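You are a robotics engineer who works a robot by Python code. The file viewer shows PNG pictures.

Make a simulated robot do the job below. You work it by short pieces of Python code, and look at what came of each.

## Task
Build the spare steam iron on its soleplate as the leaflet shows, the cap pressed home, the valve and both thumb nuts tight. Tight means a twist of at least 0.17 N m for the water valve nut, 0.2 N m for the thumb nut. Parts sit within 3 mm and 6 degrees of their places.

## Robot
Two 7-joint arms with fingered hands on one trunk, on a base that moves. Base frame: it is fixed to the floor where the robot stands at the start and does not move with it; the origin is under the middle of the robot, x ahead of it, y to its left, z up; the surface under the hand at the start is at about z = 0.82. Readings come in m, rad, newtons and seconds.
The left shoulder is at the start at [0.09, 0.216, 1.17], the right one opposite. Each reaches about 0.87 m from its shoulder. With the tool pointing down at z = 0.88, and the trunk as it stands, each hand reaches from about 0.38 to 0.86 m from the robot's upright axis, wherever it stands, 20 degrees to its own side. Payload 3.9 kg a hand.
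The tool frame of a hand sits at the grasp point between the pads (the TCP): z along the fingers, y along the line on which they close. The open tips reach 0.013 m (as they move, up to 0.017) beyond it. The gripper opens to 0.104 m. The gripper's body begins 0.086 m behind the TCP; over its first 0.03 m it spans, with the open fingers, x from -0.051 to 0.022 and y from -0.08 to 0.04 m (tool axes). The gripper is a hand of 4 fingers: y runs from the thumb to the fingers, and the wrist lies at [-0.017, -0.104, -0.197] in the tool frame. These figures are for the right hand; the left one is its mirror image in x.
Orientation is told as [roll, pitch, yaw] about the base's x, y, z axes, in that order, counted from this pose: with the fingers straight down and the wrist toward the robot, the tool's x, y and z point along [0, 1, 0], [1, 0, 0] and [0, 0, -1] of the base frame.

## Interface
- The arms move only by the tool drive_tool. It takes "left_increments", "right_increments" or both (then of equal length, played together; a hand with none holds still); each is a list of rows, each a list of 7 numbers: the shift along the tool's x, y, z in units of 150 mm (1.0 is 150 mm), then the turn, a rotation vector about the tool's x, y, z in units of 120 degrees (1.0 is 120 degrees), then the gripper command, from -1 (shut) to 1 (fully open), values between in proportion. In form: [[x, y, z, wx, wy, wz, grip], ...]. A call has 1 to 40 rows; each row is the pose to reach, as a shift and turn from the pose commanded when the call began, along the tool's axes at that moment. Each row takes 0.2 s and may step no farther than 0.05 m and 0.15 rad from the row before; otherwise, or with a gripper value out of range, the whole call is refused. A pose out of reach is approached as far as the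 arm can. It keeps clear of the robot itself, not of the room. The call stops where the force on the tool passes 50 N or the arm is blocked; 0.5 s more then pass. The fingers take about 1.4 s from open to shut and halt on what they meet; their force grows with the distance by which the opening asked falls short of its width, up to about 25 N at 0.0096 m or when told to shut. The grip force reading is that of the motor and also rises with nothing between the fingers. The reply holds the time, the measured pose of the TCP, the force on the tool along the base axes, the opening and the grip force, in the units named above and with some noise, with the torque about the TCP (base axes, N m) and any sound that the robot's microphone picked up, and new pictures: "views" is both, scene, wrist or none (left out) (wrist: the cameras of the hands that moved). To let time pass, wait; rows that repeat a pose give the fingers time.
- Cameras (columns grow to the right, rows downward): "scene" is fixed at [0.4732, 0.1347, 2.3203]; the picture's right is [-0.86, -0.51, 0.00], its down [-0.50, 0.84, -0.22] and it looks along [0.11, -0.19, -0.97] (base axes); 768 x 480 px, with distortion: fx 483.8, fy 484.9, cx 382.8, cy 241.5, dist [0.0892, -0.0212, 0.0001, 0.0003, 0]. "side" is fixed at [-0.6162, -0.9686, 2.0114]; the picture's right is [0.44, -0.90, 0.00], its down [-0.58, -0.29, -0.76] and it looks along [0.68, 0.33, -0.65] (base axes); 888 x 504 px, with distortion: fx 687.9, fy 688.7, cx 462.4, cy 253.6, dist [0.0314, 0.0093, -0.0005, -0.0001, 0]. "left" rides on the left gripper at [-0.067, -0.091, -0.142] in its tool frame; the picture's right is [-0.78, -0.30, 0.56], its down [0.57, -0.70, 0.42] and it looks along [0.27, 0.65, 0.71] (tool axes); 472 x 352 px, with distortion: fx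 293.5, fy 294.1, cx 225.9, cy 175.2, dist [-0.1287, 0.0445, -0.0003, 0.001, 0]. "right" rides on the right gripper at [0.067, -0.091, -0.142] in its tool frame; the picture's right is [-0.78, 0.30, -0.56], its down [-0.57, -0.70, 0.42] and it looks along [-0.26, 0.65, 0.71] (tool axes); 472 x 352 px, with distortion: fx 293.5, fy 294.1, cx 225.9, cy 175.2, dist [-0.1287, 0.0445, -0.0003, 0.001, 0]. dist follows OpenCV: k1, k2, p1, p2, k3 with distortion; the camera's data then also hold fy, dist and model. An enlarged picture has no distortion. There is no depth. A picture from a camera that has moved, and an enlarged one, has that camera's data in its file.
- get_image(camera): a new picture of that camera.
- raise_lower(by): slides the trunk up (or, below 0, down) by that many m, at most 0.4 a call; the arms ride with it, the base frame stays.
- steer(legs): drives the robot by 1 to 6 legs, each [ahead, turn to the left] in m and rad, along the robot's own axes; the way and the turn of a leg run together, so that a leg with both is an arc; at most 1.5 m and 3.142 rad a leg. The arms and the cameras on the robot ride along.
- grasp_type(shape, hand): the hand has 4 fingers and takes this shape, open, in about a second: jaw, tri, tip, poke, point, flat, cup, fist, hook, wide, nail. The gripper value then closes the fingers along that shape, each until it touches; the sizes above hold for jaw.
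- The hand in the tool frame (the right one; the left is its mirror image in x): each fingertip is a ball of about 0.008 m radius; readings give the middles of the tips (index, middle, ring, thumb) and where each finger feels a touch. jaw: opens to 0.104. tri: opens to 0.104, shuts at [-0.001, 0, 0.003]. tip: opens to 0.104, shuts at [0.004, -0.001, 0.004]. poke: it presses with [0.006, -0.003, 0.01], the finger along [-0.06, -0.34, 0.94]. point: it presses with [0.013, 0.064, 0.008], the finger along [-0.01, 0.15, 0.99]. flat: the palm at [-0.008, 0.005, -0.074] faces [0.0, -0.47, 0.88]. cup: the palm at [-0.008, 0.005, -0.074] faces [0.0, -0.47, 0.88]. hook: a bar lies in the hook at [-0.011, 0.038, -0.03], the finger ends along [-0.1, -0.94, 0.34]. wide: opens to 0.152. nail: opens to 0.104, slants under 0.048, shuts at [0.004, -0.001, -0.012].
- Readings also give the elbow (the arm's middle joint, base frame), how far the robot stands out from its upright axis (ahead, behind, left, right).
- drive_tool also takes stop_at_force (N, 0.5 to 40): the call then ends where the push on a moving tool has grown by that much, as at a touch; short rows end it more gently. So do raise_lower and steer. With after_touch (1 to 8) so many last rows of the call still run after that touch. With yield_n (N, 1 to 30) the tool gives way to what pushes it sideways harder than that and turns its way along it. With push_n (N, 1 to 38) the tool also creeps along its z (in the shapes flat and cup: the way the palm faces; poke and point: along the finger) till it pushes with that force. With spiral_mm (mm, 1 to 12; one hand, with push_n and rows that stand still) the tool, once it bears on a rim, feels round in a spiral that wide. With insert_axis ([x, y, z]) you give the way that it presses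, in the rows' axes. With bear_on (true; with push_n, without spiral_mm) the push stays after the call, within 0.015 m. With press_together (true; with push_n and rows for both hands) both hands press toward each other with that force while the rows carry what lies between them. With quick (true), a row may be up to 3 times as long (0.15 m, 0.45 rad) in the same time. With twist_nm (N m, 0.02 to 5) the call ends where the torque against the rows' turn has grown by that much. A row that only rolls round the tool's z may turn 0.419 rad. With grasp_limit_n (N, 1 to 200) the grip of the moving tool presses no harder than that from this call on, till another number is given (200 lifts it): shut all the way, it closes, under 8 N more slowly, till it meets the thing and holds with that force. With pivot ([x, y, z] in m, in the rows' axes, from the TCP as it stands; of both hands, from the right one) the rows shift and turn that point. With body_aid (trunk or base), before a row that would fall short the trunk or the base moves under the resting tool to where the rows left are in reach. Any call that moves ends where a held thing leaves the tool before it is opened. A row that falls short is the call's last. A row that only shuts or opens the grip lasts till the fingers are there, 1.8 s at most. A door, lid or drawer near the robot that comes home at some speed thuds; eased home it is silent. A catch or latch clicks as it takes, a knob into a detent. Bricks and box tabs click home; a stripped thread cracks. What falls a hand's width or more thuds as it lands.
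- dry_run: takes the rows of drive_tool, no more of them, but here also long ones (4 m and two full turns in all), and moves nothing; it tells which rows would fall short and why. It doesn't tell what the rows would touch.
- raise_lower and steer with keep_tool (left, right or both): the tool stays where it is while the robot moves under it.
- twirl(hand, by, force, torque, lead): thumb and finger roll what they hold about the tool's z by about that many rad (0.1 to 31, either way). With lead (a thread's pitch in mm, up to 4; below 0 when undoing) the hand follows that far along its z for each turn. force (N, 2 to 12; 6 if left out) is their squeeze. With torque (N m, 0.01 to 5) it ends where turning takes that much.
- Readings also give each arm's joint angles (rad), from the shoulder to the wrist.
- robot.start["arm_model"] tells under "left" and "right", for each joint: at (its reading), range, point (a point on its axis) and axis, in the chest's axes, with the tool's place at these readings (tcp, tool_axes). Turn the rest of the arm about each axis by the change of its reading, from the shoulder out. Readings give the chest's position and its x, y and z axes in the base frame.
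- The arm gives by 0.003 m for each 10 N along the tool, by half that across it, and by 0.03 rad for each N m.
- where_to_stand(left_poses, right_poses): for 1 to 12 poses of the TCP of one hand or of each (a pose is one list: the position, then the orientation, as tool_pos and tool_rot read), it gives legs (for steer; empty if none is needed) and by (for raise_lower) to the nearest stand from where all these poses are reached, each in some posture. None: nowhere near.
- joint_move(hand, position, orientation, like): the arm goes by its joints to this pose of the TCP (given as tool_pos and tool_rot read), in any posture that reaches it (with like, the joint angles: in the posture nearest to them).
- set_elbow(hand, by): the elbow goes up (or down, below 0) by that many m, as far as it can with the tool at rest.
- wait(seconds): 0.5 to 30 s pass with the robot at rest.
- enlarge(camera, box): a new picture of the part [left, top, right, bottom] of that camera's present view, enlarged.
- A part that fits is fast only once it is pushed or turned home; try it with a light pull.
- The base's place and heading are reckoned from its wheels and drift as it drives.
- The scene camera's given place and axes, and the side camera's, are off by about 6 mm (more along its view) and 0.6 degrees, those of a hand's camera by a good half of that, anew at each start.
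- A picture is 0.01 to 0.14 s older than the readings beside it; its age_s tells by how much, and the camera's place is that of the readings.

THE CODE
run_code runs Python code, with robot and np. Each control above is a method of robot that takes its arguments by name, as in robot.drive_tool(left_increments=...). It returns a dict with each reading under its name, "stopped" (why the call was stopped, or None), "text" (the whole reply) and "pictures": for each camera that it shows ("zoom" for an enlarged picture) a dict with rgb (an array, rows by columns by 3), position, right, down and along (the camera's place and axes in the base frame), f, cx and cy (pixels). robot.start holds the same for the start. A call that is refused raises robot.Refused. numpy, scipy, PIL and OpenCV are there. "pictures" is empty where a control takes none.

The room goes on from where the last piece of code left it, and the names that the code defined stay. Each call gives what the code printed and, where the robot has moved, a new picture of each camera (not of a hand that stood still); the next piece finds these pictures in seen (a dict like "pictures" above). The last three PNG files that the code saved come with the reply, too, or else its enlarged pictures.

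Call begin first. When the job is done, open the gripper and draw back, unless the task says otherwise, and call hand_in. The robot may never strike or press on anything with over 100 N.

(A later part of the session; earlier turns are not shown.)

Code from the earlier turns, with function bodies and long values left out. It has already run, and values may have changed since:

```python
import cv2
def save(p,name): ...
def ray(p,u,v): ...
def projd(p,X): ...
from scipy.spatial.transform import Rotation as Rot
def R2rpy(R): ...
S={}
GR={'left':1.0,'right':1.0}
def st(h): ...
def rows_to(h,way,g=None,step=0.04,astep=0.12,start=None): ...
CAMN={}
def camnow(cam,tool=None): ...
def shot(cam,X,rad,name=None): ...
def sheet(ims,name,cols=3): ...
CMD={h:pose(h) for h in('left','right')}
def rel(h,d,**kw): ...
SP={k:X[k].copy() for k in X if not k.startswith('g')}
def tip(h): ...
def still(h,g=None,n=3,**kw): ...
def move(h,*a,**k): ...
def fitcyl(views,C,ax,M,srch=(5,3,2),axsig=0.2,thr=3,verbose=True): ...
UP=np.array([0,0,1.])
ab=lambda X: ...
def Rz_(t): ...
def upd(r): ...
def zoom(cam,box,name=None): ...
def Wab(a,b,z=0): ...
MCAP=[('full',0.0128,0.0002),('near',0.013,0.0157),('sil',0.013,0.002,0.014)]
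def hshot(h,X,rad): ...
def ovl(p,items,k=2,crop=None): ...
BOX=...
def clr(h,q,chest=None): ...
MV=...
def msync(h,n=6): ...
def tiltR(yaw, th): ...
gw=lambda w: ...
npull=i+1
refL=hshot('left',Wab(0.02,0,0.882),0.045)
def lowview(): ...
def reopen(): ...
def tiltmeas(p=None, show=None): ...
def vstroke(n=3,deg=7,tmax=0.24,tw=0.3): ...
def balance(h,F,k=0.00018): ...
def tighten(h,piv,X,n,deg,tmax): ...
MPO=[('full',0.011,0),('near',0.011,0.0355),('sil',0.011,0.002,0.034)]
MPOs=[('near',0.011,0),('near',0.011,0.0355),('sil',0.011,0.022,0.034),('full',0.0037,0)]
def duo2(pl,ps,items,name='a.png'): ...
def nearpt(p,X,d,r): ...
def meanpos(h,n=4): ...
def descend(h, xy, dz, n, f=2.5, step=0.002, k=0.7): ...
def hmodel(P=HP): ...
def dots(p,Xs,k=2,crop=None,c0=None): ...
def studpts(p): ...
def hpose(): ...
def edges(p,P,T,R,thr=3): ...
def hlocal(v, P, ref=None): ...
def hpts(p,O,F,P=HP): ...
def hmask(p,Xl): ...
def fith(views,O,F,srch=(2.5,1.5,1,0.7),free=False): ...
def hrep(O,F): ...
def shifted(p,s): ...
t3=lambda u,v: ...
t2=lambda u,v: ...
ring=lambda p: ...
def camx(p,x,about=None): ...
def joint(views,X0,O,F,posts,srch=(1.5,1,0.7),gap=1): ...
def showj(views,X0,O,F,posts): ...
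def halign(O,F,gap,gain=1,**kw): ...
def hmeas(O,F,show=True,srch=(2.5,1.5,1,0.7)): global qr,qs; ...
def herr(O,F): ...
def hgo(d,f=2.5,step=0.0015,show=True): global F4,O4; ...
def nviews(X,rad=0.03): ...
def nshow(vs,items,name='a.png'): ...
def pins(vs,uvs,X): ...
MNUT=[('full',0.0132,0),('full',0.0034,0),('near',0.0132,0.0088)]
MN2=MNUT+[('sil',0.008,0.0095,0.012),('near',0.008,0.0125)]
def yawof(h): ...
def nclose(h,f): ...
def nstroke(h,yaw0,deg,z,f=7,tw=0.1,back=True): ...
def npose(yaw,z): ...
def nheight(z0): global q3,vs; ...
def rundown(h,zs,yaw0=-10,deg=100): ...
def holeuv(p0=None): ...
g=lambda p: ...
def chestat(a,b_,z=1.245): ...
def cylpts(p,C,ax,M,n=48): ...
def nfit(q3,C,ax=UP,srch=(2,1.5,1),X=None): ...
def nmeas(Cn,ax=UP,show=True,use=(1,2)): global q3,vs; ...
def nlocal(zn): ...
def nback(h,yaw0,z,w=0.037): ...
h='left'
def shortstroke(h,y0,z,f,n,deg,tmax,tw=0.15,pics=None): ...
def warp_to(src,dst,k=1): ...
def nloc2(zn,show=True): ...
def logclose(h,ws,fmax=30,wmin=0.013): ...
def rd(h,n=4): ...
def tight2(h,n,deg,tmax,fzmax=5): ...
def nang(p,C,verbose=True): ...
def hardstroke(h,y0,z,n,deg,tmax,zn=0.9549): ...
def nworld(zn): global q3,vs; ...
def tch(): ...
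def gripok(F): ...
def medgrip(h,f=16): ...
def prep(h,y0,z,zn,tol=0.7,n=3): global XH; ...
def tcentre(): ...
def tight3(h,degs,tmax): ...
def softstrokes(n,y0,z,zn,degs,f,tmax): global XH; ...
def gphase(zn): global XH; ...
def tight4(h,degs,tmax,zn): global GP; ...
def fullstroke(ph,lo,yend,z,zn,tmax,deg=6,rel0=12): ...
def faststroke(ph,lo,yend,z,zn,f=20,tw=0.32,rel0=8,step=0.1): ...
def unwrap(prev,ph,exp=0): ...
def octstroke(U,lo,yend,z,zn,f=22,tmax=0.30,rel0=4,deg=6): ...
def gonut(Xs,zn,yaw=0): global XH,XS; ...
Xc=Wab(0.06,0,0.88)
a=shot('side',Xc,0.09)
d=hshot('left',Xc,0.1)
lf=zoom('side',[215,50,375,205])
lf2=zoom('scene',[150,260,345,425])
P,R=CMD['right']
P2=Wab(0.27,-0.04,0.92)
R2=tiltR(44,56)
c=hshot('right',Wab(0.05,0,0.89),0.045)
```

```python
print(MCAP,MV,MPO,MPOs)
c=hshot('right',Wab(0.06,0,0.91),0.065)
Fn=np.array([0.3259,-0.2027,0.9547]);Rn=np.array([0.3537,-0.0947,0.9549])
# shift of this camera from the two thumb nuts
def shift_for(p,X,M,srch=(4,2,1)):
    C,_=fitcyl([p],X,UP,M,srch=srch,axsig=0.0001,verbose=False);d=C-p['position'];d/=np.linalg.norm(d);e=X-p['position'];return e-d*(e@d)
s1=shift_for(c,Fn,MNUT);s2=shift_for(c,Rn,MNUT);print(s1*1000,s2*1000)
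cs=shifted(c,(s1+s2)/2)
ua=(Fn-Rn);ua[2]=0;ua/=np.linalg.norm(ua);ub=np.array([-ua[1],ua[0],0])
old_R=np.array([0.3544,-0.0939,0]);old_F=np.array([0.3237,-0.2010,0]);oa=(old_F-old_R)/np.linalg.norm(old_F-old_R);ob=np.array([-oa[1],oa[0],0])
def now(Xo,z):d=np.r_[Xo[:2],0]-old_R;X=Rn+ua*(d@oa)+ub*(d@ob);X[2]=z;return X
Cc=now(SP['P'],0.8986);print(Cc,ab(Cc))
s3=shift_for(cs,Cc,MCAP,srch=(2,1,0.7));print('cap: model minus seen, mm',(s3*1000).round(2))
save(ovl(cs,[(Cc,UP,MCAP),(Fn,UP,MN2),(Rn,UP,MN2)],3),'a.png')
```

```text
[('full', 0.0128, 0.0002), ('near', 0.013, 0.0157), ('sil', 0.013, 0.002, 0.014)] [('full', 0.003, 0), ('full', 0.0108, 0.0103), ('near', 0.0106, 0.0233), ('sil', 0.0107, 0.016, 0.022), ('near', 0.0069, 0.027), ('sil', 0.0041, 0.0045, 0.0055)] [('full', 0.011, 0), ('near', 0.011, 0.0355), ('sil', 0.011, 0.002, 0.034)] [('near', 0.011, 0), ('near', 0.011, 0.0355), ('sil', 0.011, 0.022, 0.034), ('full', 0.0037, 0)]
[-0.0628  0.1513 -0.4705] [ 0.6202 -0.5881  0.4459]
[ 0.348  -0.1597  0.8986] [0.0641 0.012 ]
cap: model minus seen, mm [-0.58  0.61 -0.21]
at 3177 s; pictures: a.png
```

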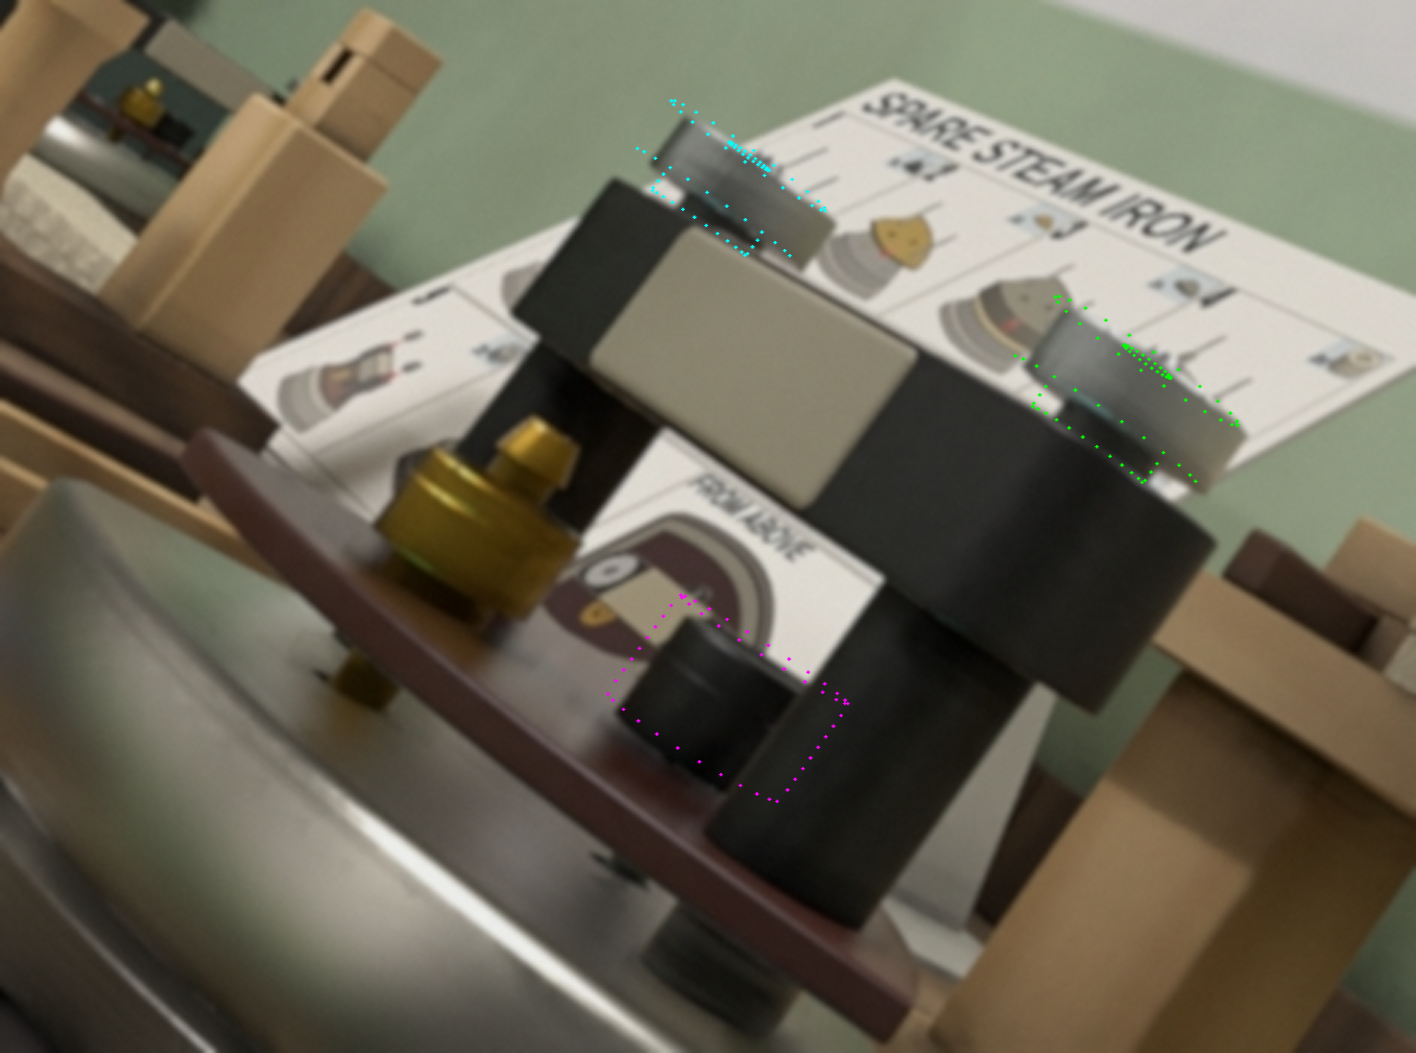

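```python
Vn=now(SP['V'],0.8935);print('valve',Vn,ab(Vn))
def sideR(theta,up,dy=0):
    t=np.radians(theta);bb=Rz_(np.radians(dy))@ub;z=np.sin(t)*bb-np.cos(t)*UP;xu=np.cos(t)*bb+np.sin(t)*UP
    x=xu if up=='+x' else -xu
    return np.c_[x,np.cross(z,x),z]
def dry(h,way):
    rows=rows_to(h,way,None,0.3,0.6,start=CMD[h]);return robot.dry_run(**{h+'_increments':rows})['text'].split('\n')[0:3]
for hh,up,th in(('left','-x',45),('left','-x',35),('left','+x',75)):
    R_=sideR(th,up);print(hh,up,th,np.degrees(R2rpy(R_)).round(0))
    print(dry(hh,[(Vn+[0,0,0.12]-0.05*R_[:,2],R_),(Vn-0.06*R_[:,2],R_),(Vn,R_),(Vn,sideR(th,up,-15))]))
```

```text
valve [ 0.3266 -0.1243  0.8935] [ 0.0358 -0.0181]
left -x 45 [-45.   0.  76.]
["left hand would fall short: row 3 (row 3: the arm would meet the robot's body; short by 0.002 m and 0.07 rad; another posture of the arm reaches the last pose; with body_aid the robot looks for a place from which the rows are in reach)", 'left fingertips at the last pose, as now bent (base frame): [[0.333, -0.135, 0.898], [0.32, -0.128, 0.884], [0.256, -0.127, 0.912], [0.297, -0.177, 0.893]]']
left -x 35 [-35.   0.  76.]
['left hand would fall short: row 3, 4, 5, 6 (row 3: joint 6, 7 at its end (1 is at the shoulder); short by 0.015 m and 0.471 rad; another posture of the arm reaches the last pose; with body_aid the robot looks for a place from which the rows are in reach)', 'left fingertips at the last pose, as now bent (base frame): [[0.333, -0.135, 0.897], [0.319, -0.127, 0.885], [0.26, -0.129, 0.922], [0.297, -0.176, 0.892]]']
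left +x 75 [  75.    0. -104.]
['every row is in reach', 'left fingertips at the last pose, as now bent (base frame): [[0.297, -0.176, 0.885], [0.302, -0.178, 0.904], [0.277, -0.123, 0.938], [0.327, -0.132, 0.894]]']
at 3177 s; pictures: scene, side
```

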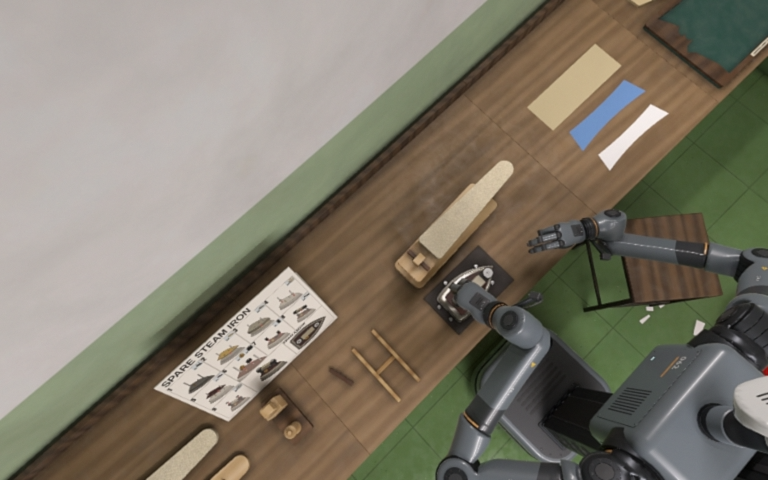

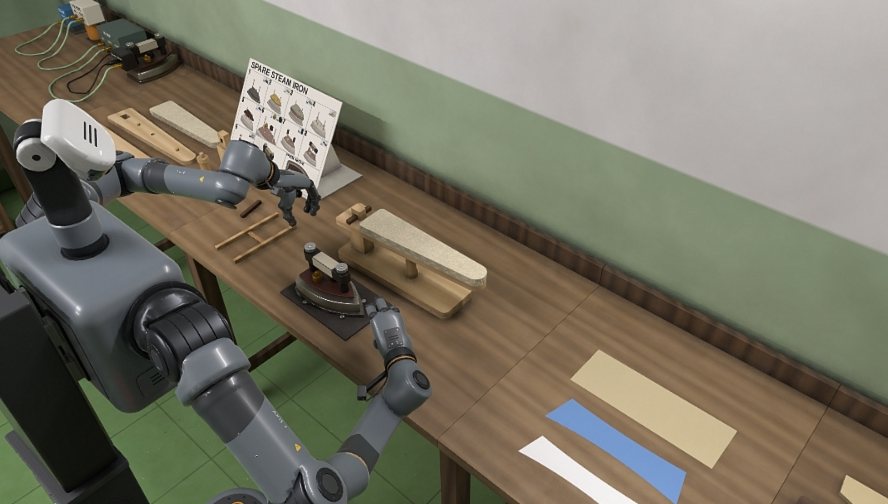

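```python
print(BOX)
h='left'
r=upd(robot.grasp_type(shape='tip',hand='left'));GR[h]=1;tip(h)
still(h,g=gw(0.033),n=4);tip(h);st(h)
RV=sideR(72,'+x',8)
PA=Vn-0.07*RV[:,2]+[0,0,0.11]
way=[(Wab(0.0,-0.05,1.06),tiltR(-55,0)),(Wab(0.02,-0.07,1.05),sideR(25,'+x',8)),(PA,RV)]
for p_,R_ in way:print(ab(p_).round(3),p_[2].round(3),'cam',ab(p_+R_@CAMN[h][0]).round(3),(p_+R_@CAMN[h][0])[2].round(3))
print(dry(h,way))
```

```text
{'board': ([-0.05, 0.116, 0.8], [0.39, 0.22, 0.975]), 'studs': ([0, -0.003, 0.8], [0.112, 0.003, 0.96]), 'table': ([-2, -0.128, 0.7], [2, 0.5, 0.821]), 'leaflet': ([-0.705, 0.21, 0.8], [-0.285, 0.45, 1.11]), 'rail': ([-2, 0.474, 0.8], [2, 0.6, 0.88]), 'wall': ([-2, 0.5, 0.8], [2, 0.6, 2]), 'pegs': ([-0.62, 0.03, 0.8], [-0.53, 0.2, 0.95]), 'flat': ([-1.3, -0.1, 0.8], [-0.74, 0.24, 0.86])}
 tips [[-0.0117, 0.0578, 0.0026], [0.0108, -0.0031, -0.0439], [0.03, -0.0066, -0.0537], [0.0003, -0.0594, -0.0001]] touch None
 tips [[-0.0083, 0.0227, 0.0038], [0.0105, -0.0032, -0.0457], [0.03, -0.0066, -0.0537], [-0.0007, -0.0256, 0.003]] touch None
left pos [ 0.3462 -0.0934  1.0517] rpy [  0.11   0.   -10.28] F [-1.3, -0.2, 1.0] T [0.0, 0.03, 0.01] w 0.0329 gf 0.0 stop None
[-0.   -0.05] 1.06 cam [-0.005 -0.162] 1.202
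[ 0.02 -0.07] 1.05 cam [-0.05  -0.203] 1.15
[ 0.046 -0.084] 1.025 cam [-0.018 -0.252] 1.005
["left hand would fall short: row 5, 6 (row 5: the arm would meet the robot's body; short by 0.013 m and 0.297 rad; another posture of the arm reaches the last pose; with body_aid the robot looks for a place from which the rows are in reach)", 'left fingertips at the last pose, as now bent (base frame): [[0.242, -0.165, 1.017], [0.205, -0.132, 1.051], [0.204, -0.128, 1.072], [0.252, -0.118, 1.026]]']
at 3180 s; pictures: scene, left, side
```

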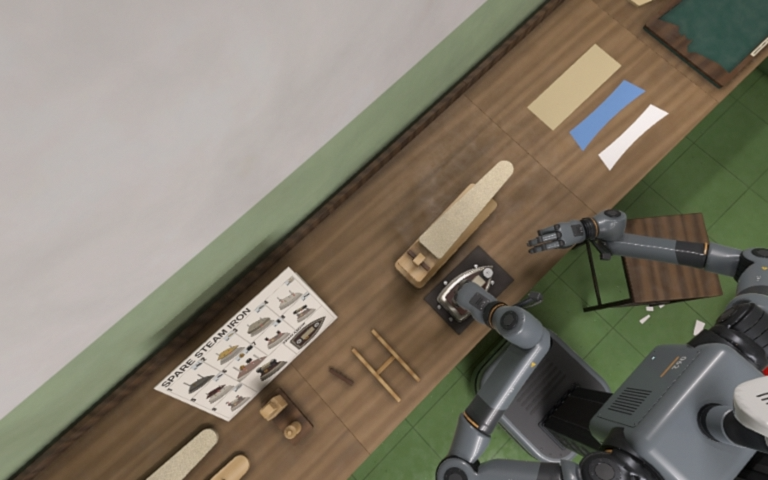

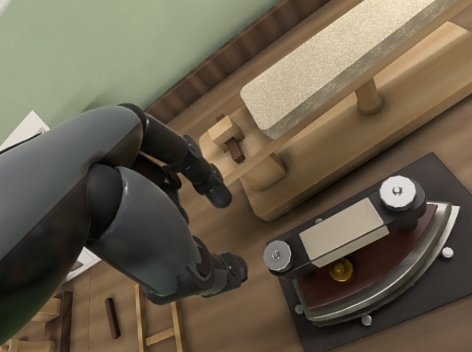

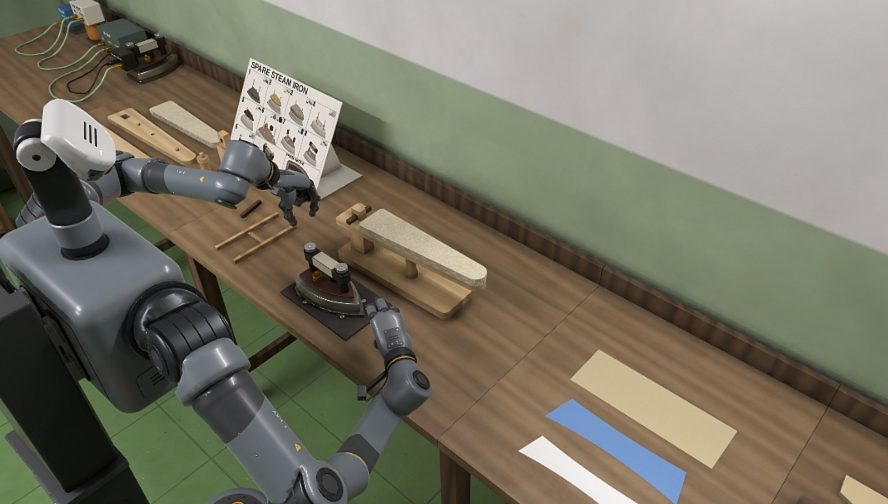

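```python
def valveR(theta,dy,roll=10.5):
    R_=sideR(theta,'+x',dy)
    best=min((abs((R_@Rot.from_rotvec([0,0,np.radians(s*roll)]).as_matrix()@np.array([-0.007,0.038,0.001]))[2]),s) for s in(1,-1))
    return R_@Rot.from_rotvec([0,0,np.radians(best[1]*roll)]).as_matrix()
pv=np.array([-0.004,-0.001,0.0035])
def vpose(dy,back=0,up=0,theta=70):
    R_=valveR(theta,dy);bb=Rz_(np.radians(dy))@ub
    return Vn-R_@pv-back*bb+[0,0,up],R_
for dy in(5,0,-6):
    way=[(Wab(0.0,-0.03,1.05),tiltR(-55,0)),(Wab(0.03,-0.04,1.03),sideR(25,'+x',0)),vpose(dy,0.04,0.10),vpose(dy,0.05,0.01),vpose(dy),vpose(dy-20)]
    print(dy,dry(h,way)[0][:230])
    for p_,R_ in way[2:]:print('   ',ab(p_).round(3),p_[2].round(3),'cam',ab(p_+R_@CAMN[h][0]).round(3),(p_+R_@CAMN[h][0])[2].round(3),'wrist',ab(p_+R_@[0.017,-0.104,-0.197]).round(3),(p_+R_@[0.017,-0.104,-0.197])[2].round(3))
```

```text
5 every row is in reach
    [ 0.041 -0.06 ] 0.999 cam [-0.018 -0.228] 0.97 wrist [-0.044 -0.256] 1.064
    [ 0.042 -0.07 ] 0.909 cam [-0.017 -0.238] 0.88 wrist [-0.043 -0.266] 0.974
    [ 0.036 -0.02 ] 0.899 cam [-0.022 -0.189] 0.87 wrist [-0.049 -0.216] 0.964
    [ 0.036 -0.02 ] 0.899 cam [-0.077 -0.158] 0.87 wrist [-0.111 -0.175] 0.964
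0 every row is in reach
    [ 0.037 -0.06 ] 0.999 cam [-0.036 -0.223] 0.97 wrist [-0.065 -0.248] 1.064
    [ 0.037 -0.07 ] 0.909 cam [-0.036 -0.233] 0.88 wrist [-0.065 -0.258] 0.974
    [ 0.036 -0.02 ] 0.899 cam [-0.037 -0.183] 0.87 wrist [-0.066 -0.208] 0.964
    [ 0.035 -0.02 ] 0.899 cam [-0.089 -0.148] 0.87 wrist [-0.124 -0.162] 0.964
-6 every row is in reach
    [ 0.033 -0.06 ] 0.999 cam [-0.057 -0.214] 0.97 wrist [-0.088 -0.236] 1.064
    [ 0.032 -0.07 ] 0.909 cam [-0.058 -0.224] 0.88 wrist [-0.089 -0.246] 0.974
    [ 0.036 -0.02 ] 0.899 cam [-0.054 -0.174] 0.87 wrist [-0.085 -0.196] 0.964
    [ 0.035 -0.02 ] 0.899 cam [-0.102 -0.134] 0.87 wrist [-0.138 -0.144] 0.964
at 3180 s; pictures: scene, side
```

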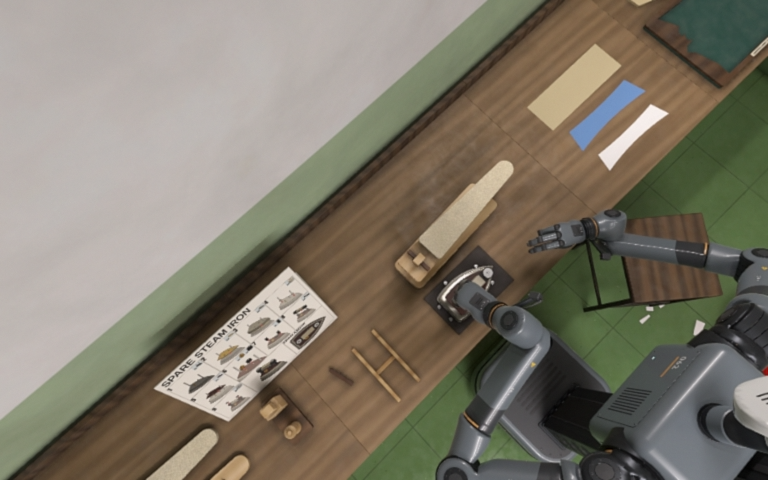

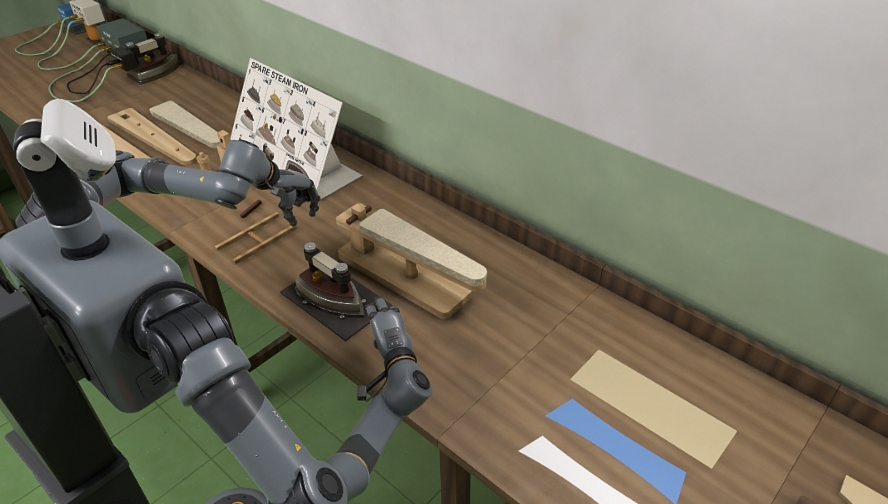

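```python
DY=12
way=[(Wab(0.0,-0.03,1.05),tiltR(-55,0)),(Wab(0.03,-0.04,1.03),sideR(25,'+x',0)),vpose(3,0.04,0.10),vpose(DY,0.05,0.012),vpose(DY),vpose(DY-18)]
print(dry(h,way)[0][:260])
msync(h,2)
move(h,*way[2],via=way[:2],check=True,stop_at_force=6);st(h);print(clr(h,S['left_joint angles']))
move(h,*way[3],check=True,stop_at_force=5);st(h);print(clr(h,S['left_joint angles']));msync(h,2);tip(h)
def vshow(rad=0.04):
    a=hshot('left',Vn,rad);b=hshot('right',Vn+[0,0,0.003]-0.015*ub,rad);c=shot('side',Vn-0.02*ub,0.05)
    sheet([cv2.resize(q['rgb'],None,fx=2,fy=2,interpolation=cv2.INTER_CUBIC) for q in(a,b)],'a.png',2);save(cv2.resize(c['rgb'],None,fx=1.5,fy=1.5,interpolation=cv2.INTER_CUBIC),'b.png');return a,b,c
va,vb,vc=vshow(0.05)
```

```text
every row is in reach
msync [ 0.3462 -0.0934  1.0518] [  0.11   0.   -10.28]
left pos [ 0.2842 -0.1161  0.9982] rpy [ 69.73  -9.8  -97.72] F [0.2, -0.2, -0.2] T [0.01, -0.01, -0.01] w 0.0329 gf 0.0 stop None
{'board': 0.288, 'studs': 0.181, 'table': 0.15, 'leaflet': 0.447, 'rail': 0.658, 'wall': 0.662, 'pegs': 0.39, 'flat': 0.477}
left pos [ 0.2717 -0.1211  0.9102] rpy [ 69.73  -9.85 -88.49] F [0.4, -0.3, -0.1] T [0.01, -0.02, -0.02] w 0.0329 gf 0.1 stop None
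{'board': 0.296, 'studs': 0.177, 'table': 0.104, 'leaflet': 0.478, 'rail': 0.66, 'wall': 0.68, 'pegs': 0.388, 'flat': 0.468}
msync [ 0.2715 -0.1213  0.9106] [ 69.56 -10.03 -88.44]
 tips [[-0.0083, 0.0227, 0.0038], [0.0105, -0.0032, -0.0457], [0.03, -0.0066, -0.0537], [-0.0007, -0.0256, 0.003]] touch None
at 3192 s; pictures: scene, left, side, a.png, b.png
```

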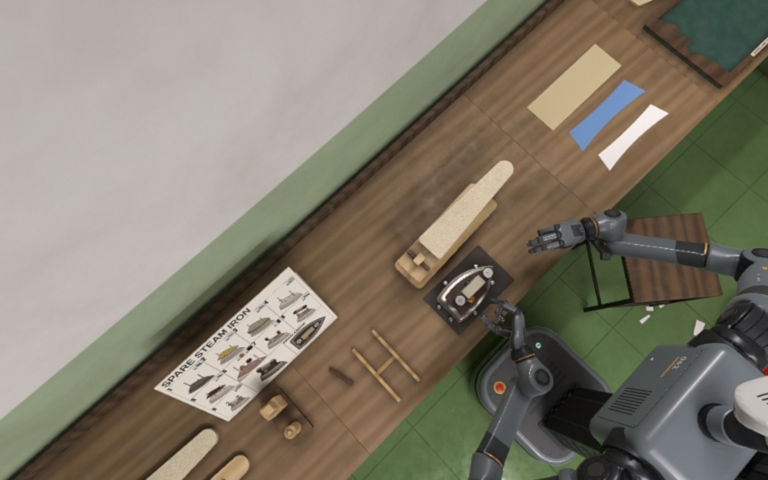

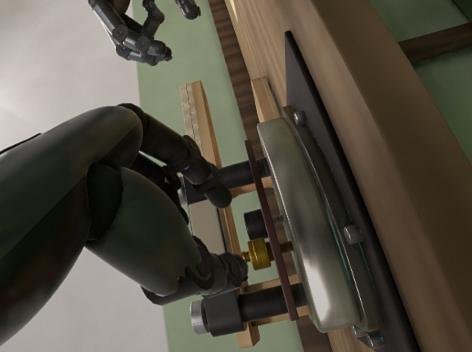

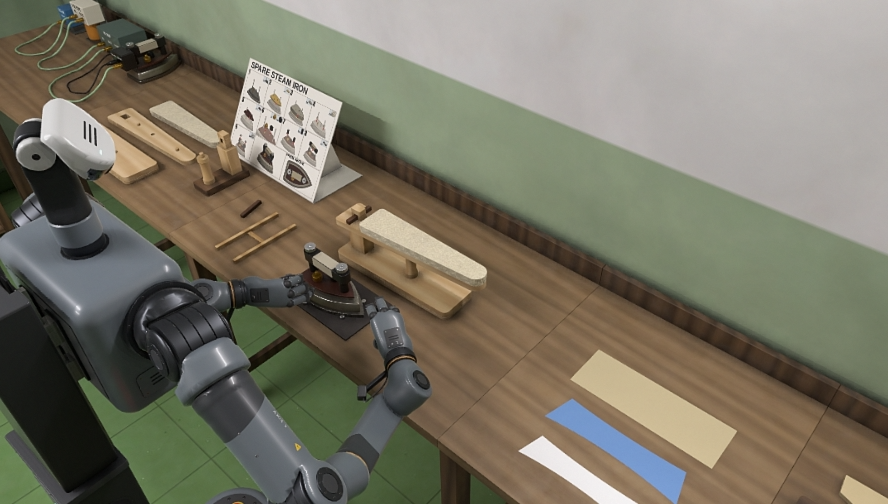

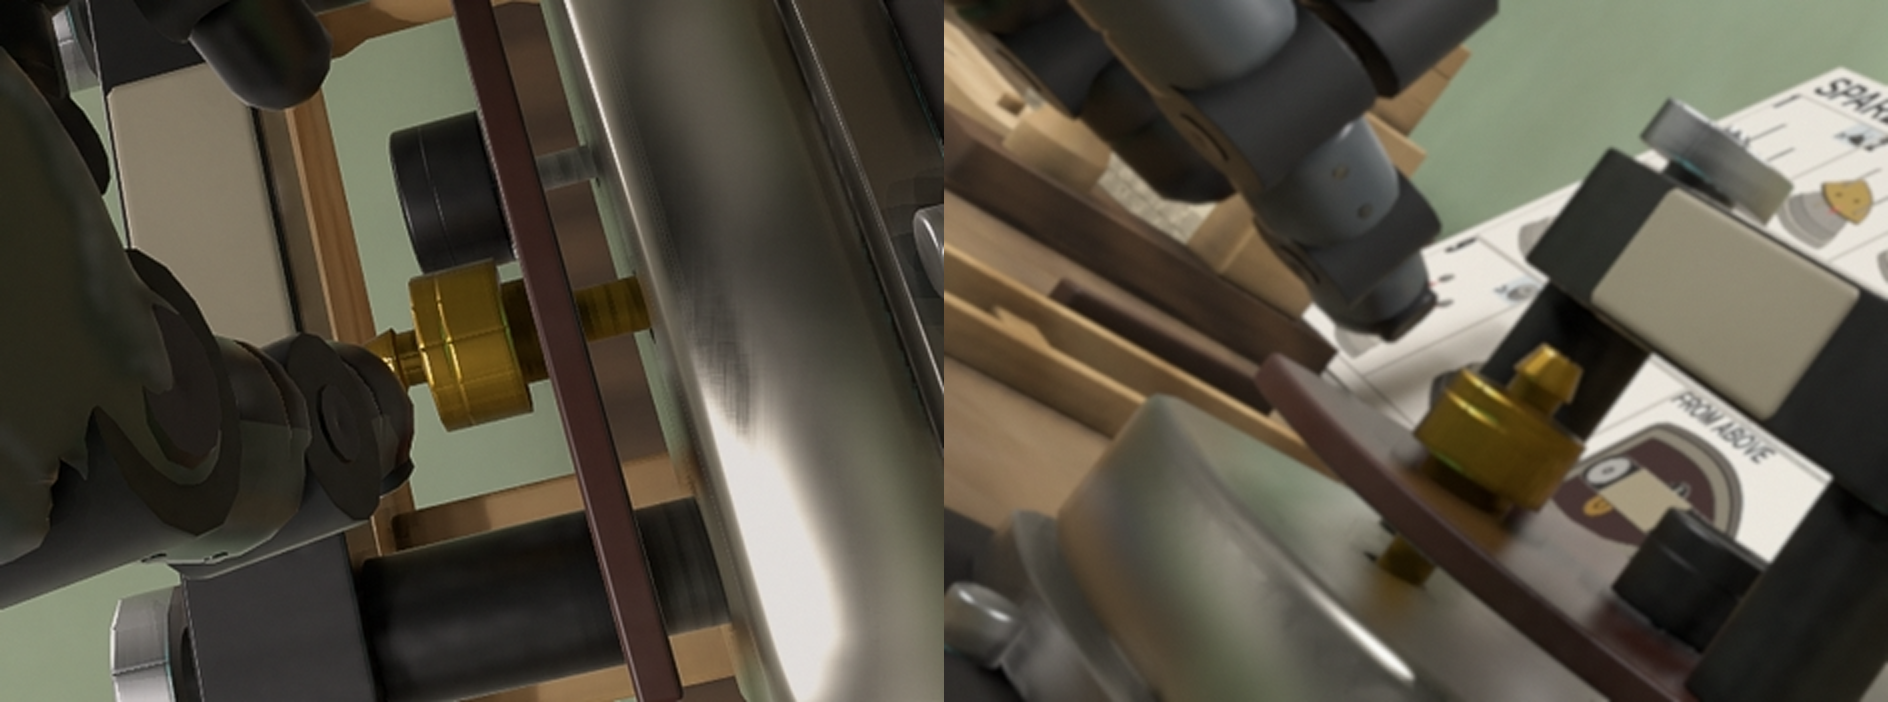

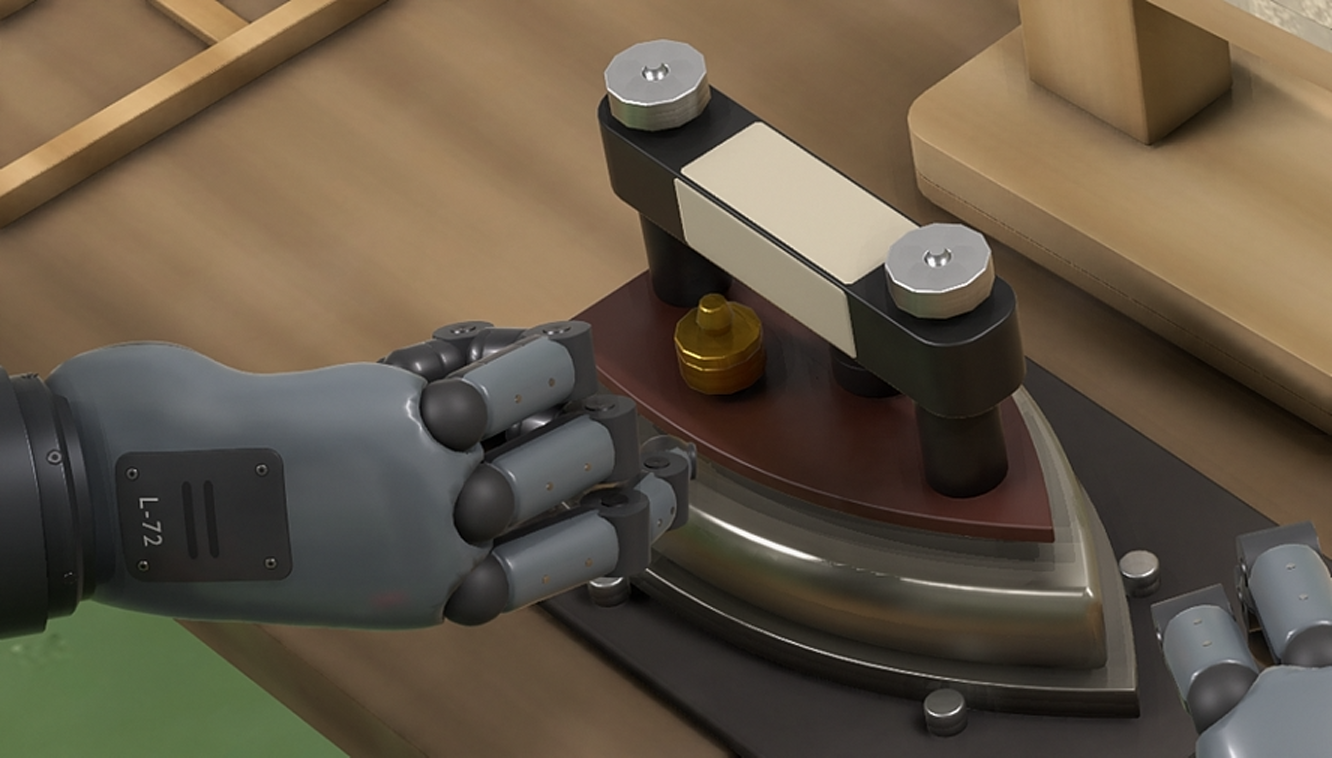

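```python
z1=hshot('left',np.r_[Vn[:2],0.886],0.012);z2=hshot('left',np.r_[Cc[:2],0.886],0.014)
def upright(p,k=2):
    im=cv2.resize(p['rgb'],None,fx=k,fy=k,interpolation=cv2.INTER_CUBIC);H,W=im.shape[:2]
    X=p['position']+0.2*ray(p,p['rgb'].shape[1]/2,p['rgb'].shape[0]/2);d=projd(p,X+[0,0,0.001])-projd(p,X);ang=np.degrees(np.arctan2(d[0],-d[1]))
    return cv2.warpAffine((255*(im/255.)**0.7).astype('u1'),cv2.getRotationMatrix2D((W/2,H/2),ang,1),(W,H),flags=cv2.INTER_CUBIC)
sheet([upright(z1),upright(z2)],'a.png',2)
Vt=np.r_[Vn[:2],0.9085];pl=hshot('left',np.r_[Vn[:2],0.895],0.03)
Cv,_=fitcyl([pl],Vt,UP,MV[1:5],srch=(5,3,2,1),axsig=0.0001)
print('cam z',pl['position'][2]);save(ovl(pl,[(Vt,UP,MV),(Cv,UP,MV)],3),'b.png')
```

```text
fit C [ 0.3262 -0.1234  0.9097] tilt xy deg [-0.  0.] med res px 0.28
cam z 0.8784007889072986
at 3192 s; pictures: a.png, b.png
```

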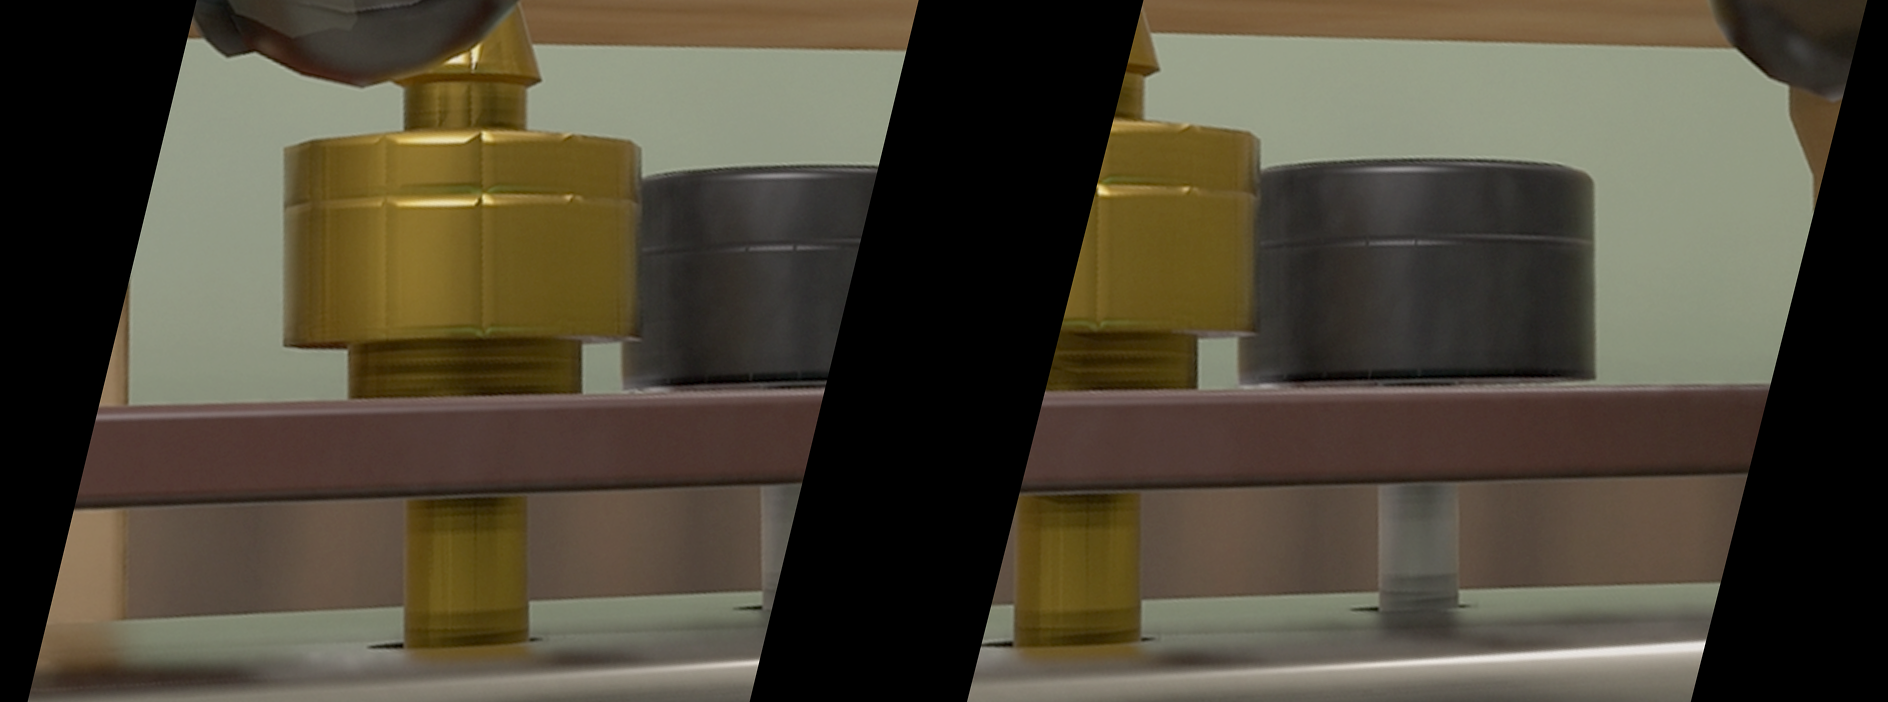

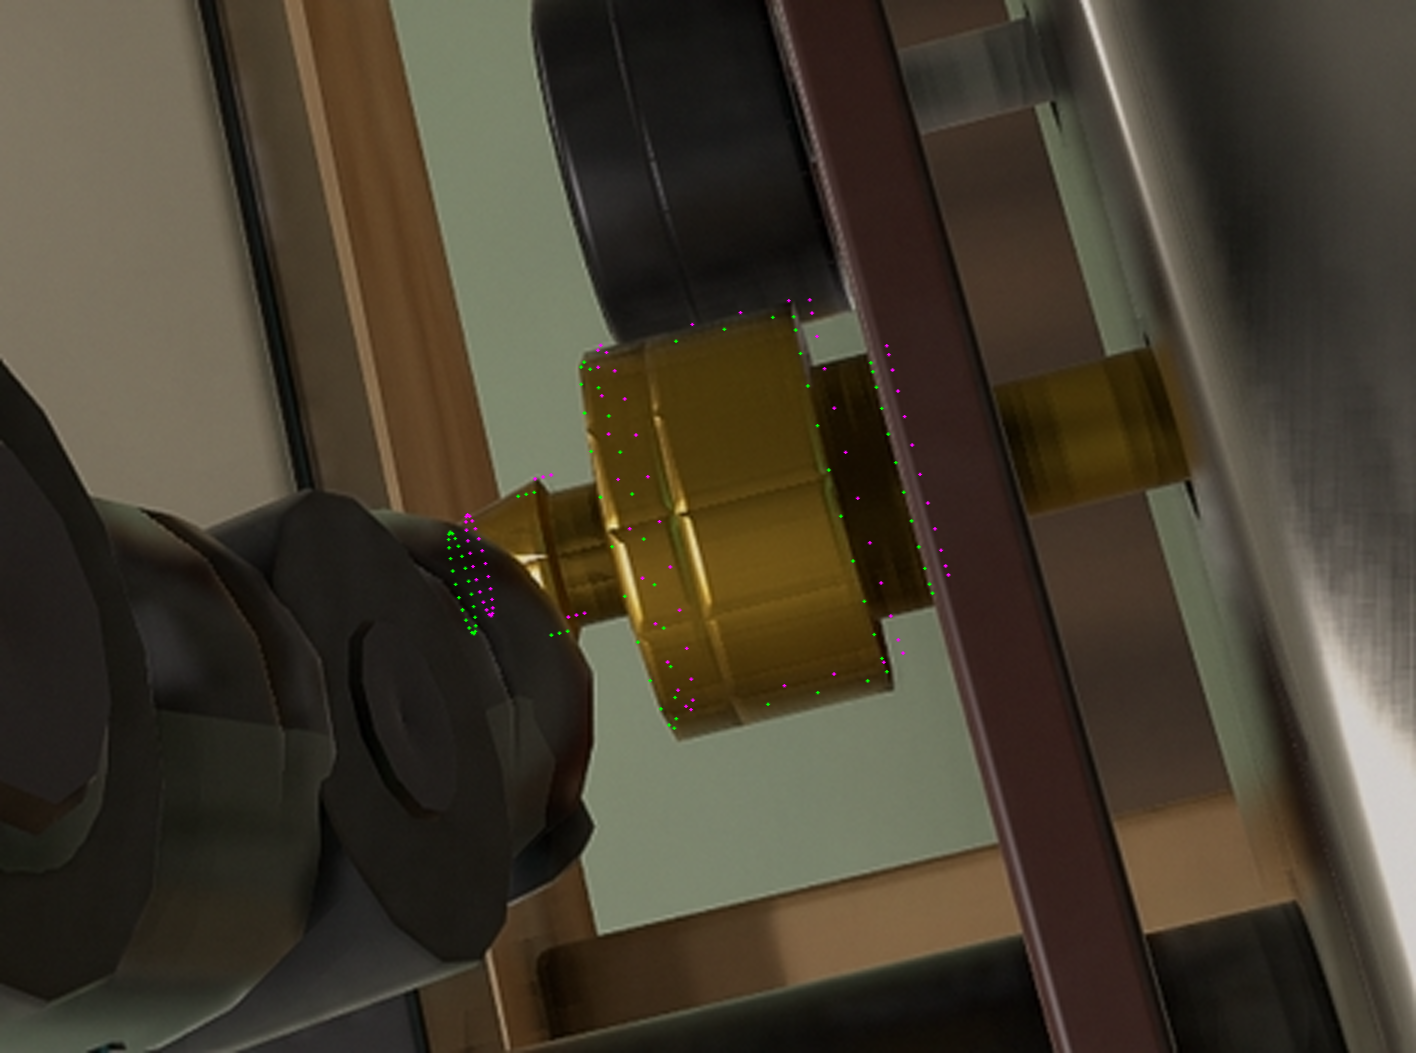

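```python
rel(h,[0,0,0.005]);msync(h,2)
z1=hshot('left',np.r_[Vn[:2],0.886],0.012);z2=hshot('left',np.r_[Cc[:2],0.886],0.014);print(z1['position'])
rel(h,[0,0,0.005]);msync(h,2)
z3=hshot('left',np.r_[Vn[:2],0.886],0.012);z4=hshot('left',np.r_[Cc[:2],0.886],0.014);print(z3['position'])
sheet([upright(z1,3)[350:750,250:1150],upright(z2,3)[350:750,250:1150],upright(z3,3)[350:750,250:1150],upright(z4,3)[350:750,250:1150]],'a.png',2)
```

```text
msync [ 0.273  -0.1231  0.9154] [ 69.59  -9.97 -88.46]
[ 0.1132 -0.0366  0.8832]
msync [ 0.2728 -0.1216  0.9196] [ 69.73  -9.91 -88.61]
[ 0.1133 -0.0348  0.8871]
at 3194 s; pictures: scene, left, side, a.png
```

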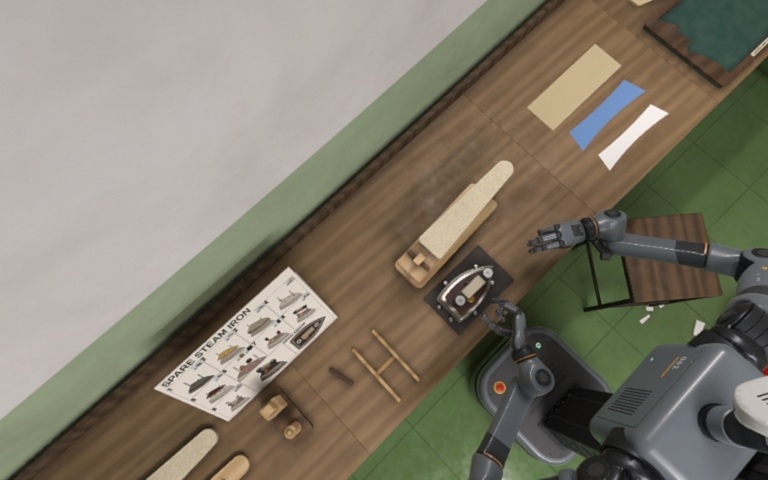

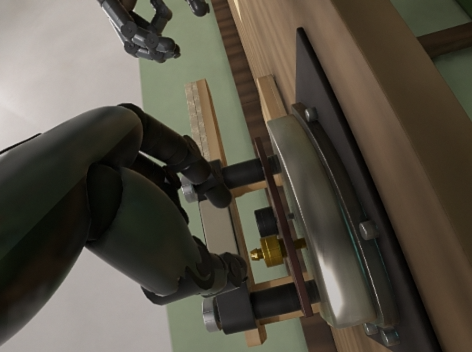

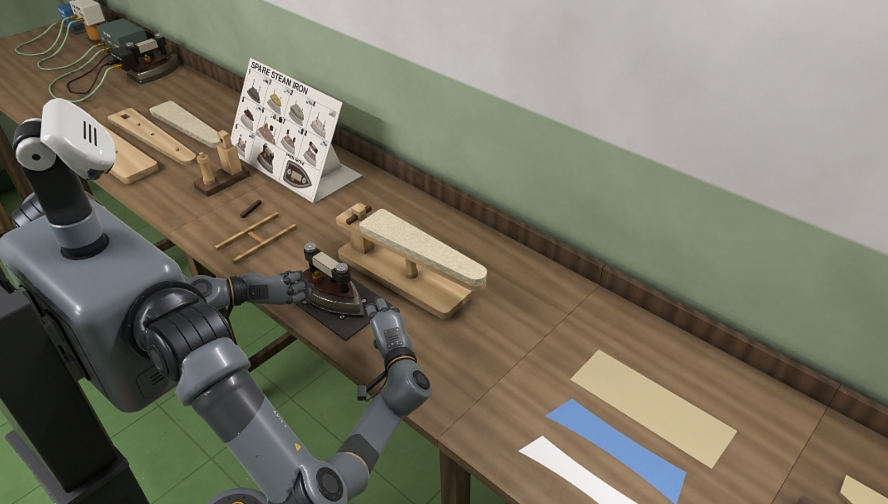

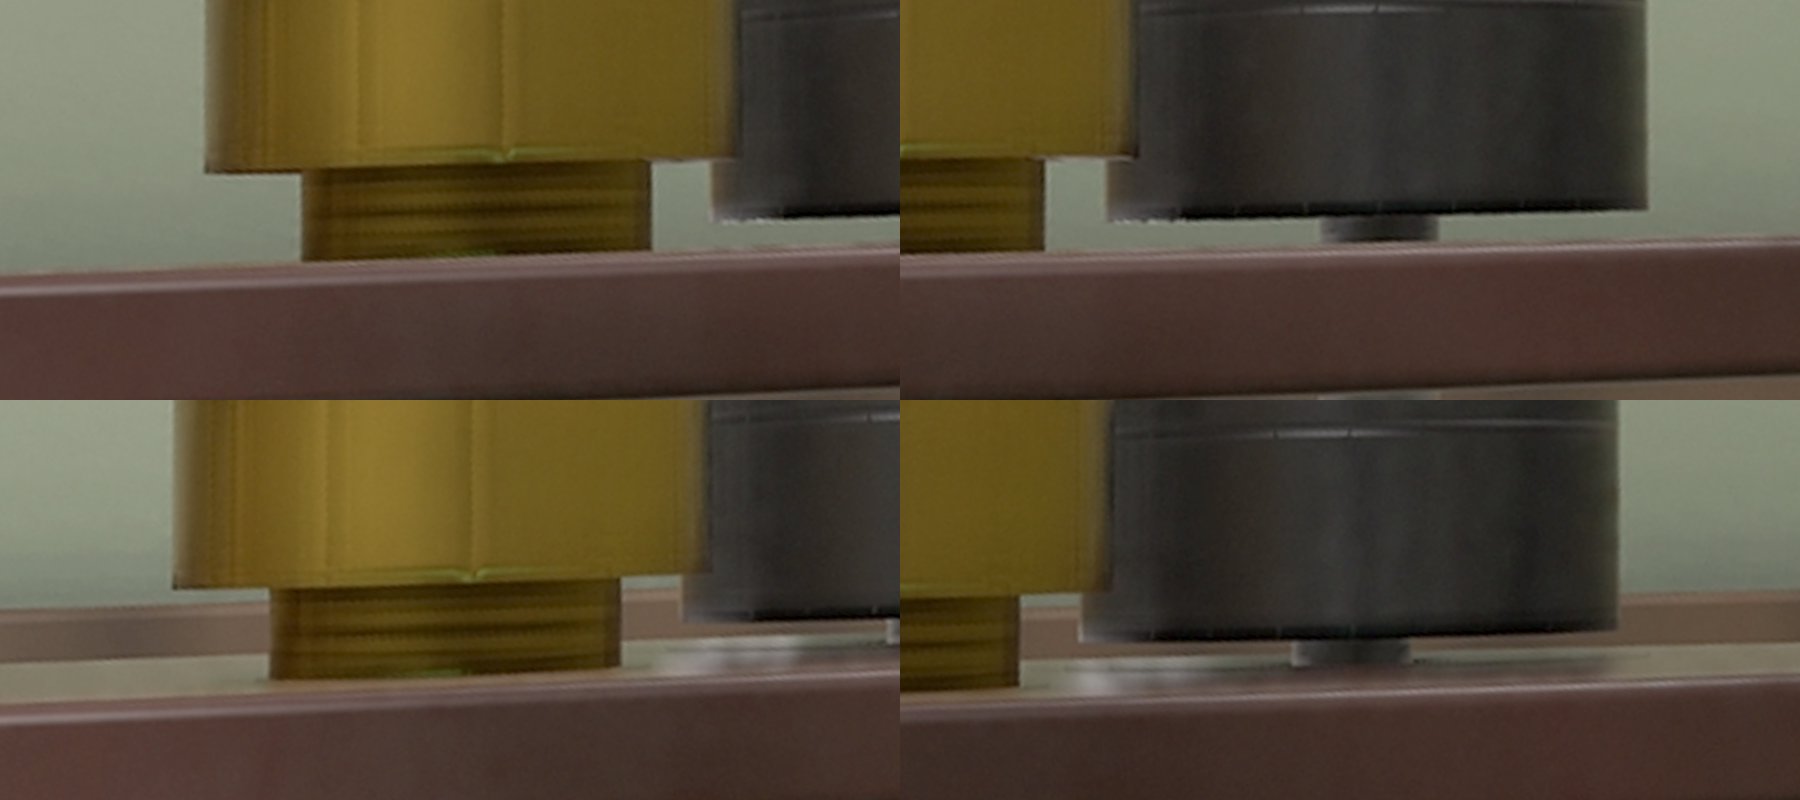

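```python
import linecache
print('npull',npull);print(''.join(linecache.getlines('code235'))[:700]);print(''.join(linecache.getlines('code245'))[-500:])
# the same view of the cap before the thumb nuts, if it is still in memory
for k in('refL','p1','p2'):
    v=globals().get(k);print(k,v['cam'] if isinstance(v,dict) else None, ab(v['position']).round(3) if isinstance(v,dict) else None, v['position'][2] if isinstance(v,dict) else None)
save(upright(refL,3),'a.png')
```

```text
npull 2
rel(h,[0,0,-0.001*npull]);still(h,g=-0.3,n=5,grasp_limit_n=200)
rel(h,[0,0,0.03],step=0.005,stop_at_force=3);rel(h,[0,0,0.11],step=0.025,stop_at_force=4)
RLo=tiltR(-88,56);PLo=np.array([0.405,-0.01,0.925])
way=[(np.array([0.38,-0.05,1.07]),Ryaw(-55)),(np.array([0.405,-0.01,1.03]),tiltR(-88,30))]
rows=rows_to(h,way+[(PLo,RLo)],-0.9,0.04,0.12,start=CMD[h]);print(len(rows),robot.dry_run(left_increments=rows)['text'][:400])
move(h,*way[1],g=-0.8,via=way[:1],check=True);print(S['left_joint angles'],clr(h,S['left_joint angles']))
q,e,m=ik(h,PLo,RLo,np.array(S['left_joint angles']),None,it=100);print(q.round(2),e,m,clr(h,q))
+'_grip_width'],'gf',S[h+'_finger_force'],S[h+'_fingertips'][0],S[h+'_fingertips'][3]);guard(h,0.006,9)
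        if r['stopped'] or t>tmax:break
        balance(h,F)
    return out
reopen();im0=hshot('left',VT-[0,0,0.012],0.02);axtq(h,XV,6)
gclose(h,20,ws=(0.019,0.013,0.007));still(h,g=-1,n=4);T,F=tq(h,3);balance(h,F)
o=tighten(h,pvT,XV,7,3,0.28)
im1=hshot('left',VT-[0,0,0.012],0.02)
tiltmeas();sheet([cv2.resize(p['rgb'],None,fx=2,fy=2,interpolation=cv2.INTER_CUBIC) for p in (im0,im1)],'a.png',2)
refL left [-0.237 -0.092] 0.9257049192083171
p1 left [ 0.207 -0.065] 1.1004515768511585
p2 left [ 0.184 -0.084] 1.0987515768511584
at 3194 s; pictures: a.png
```

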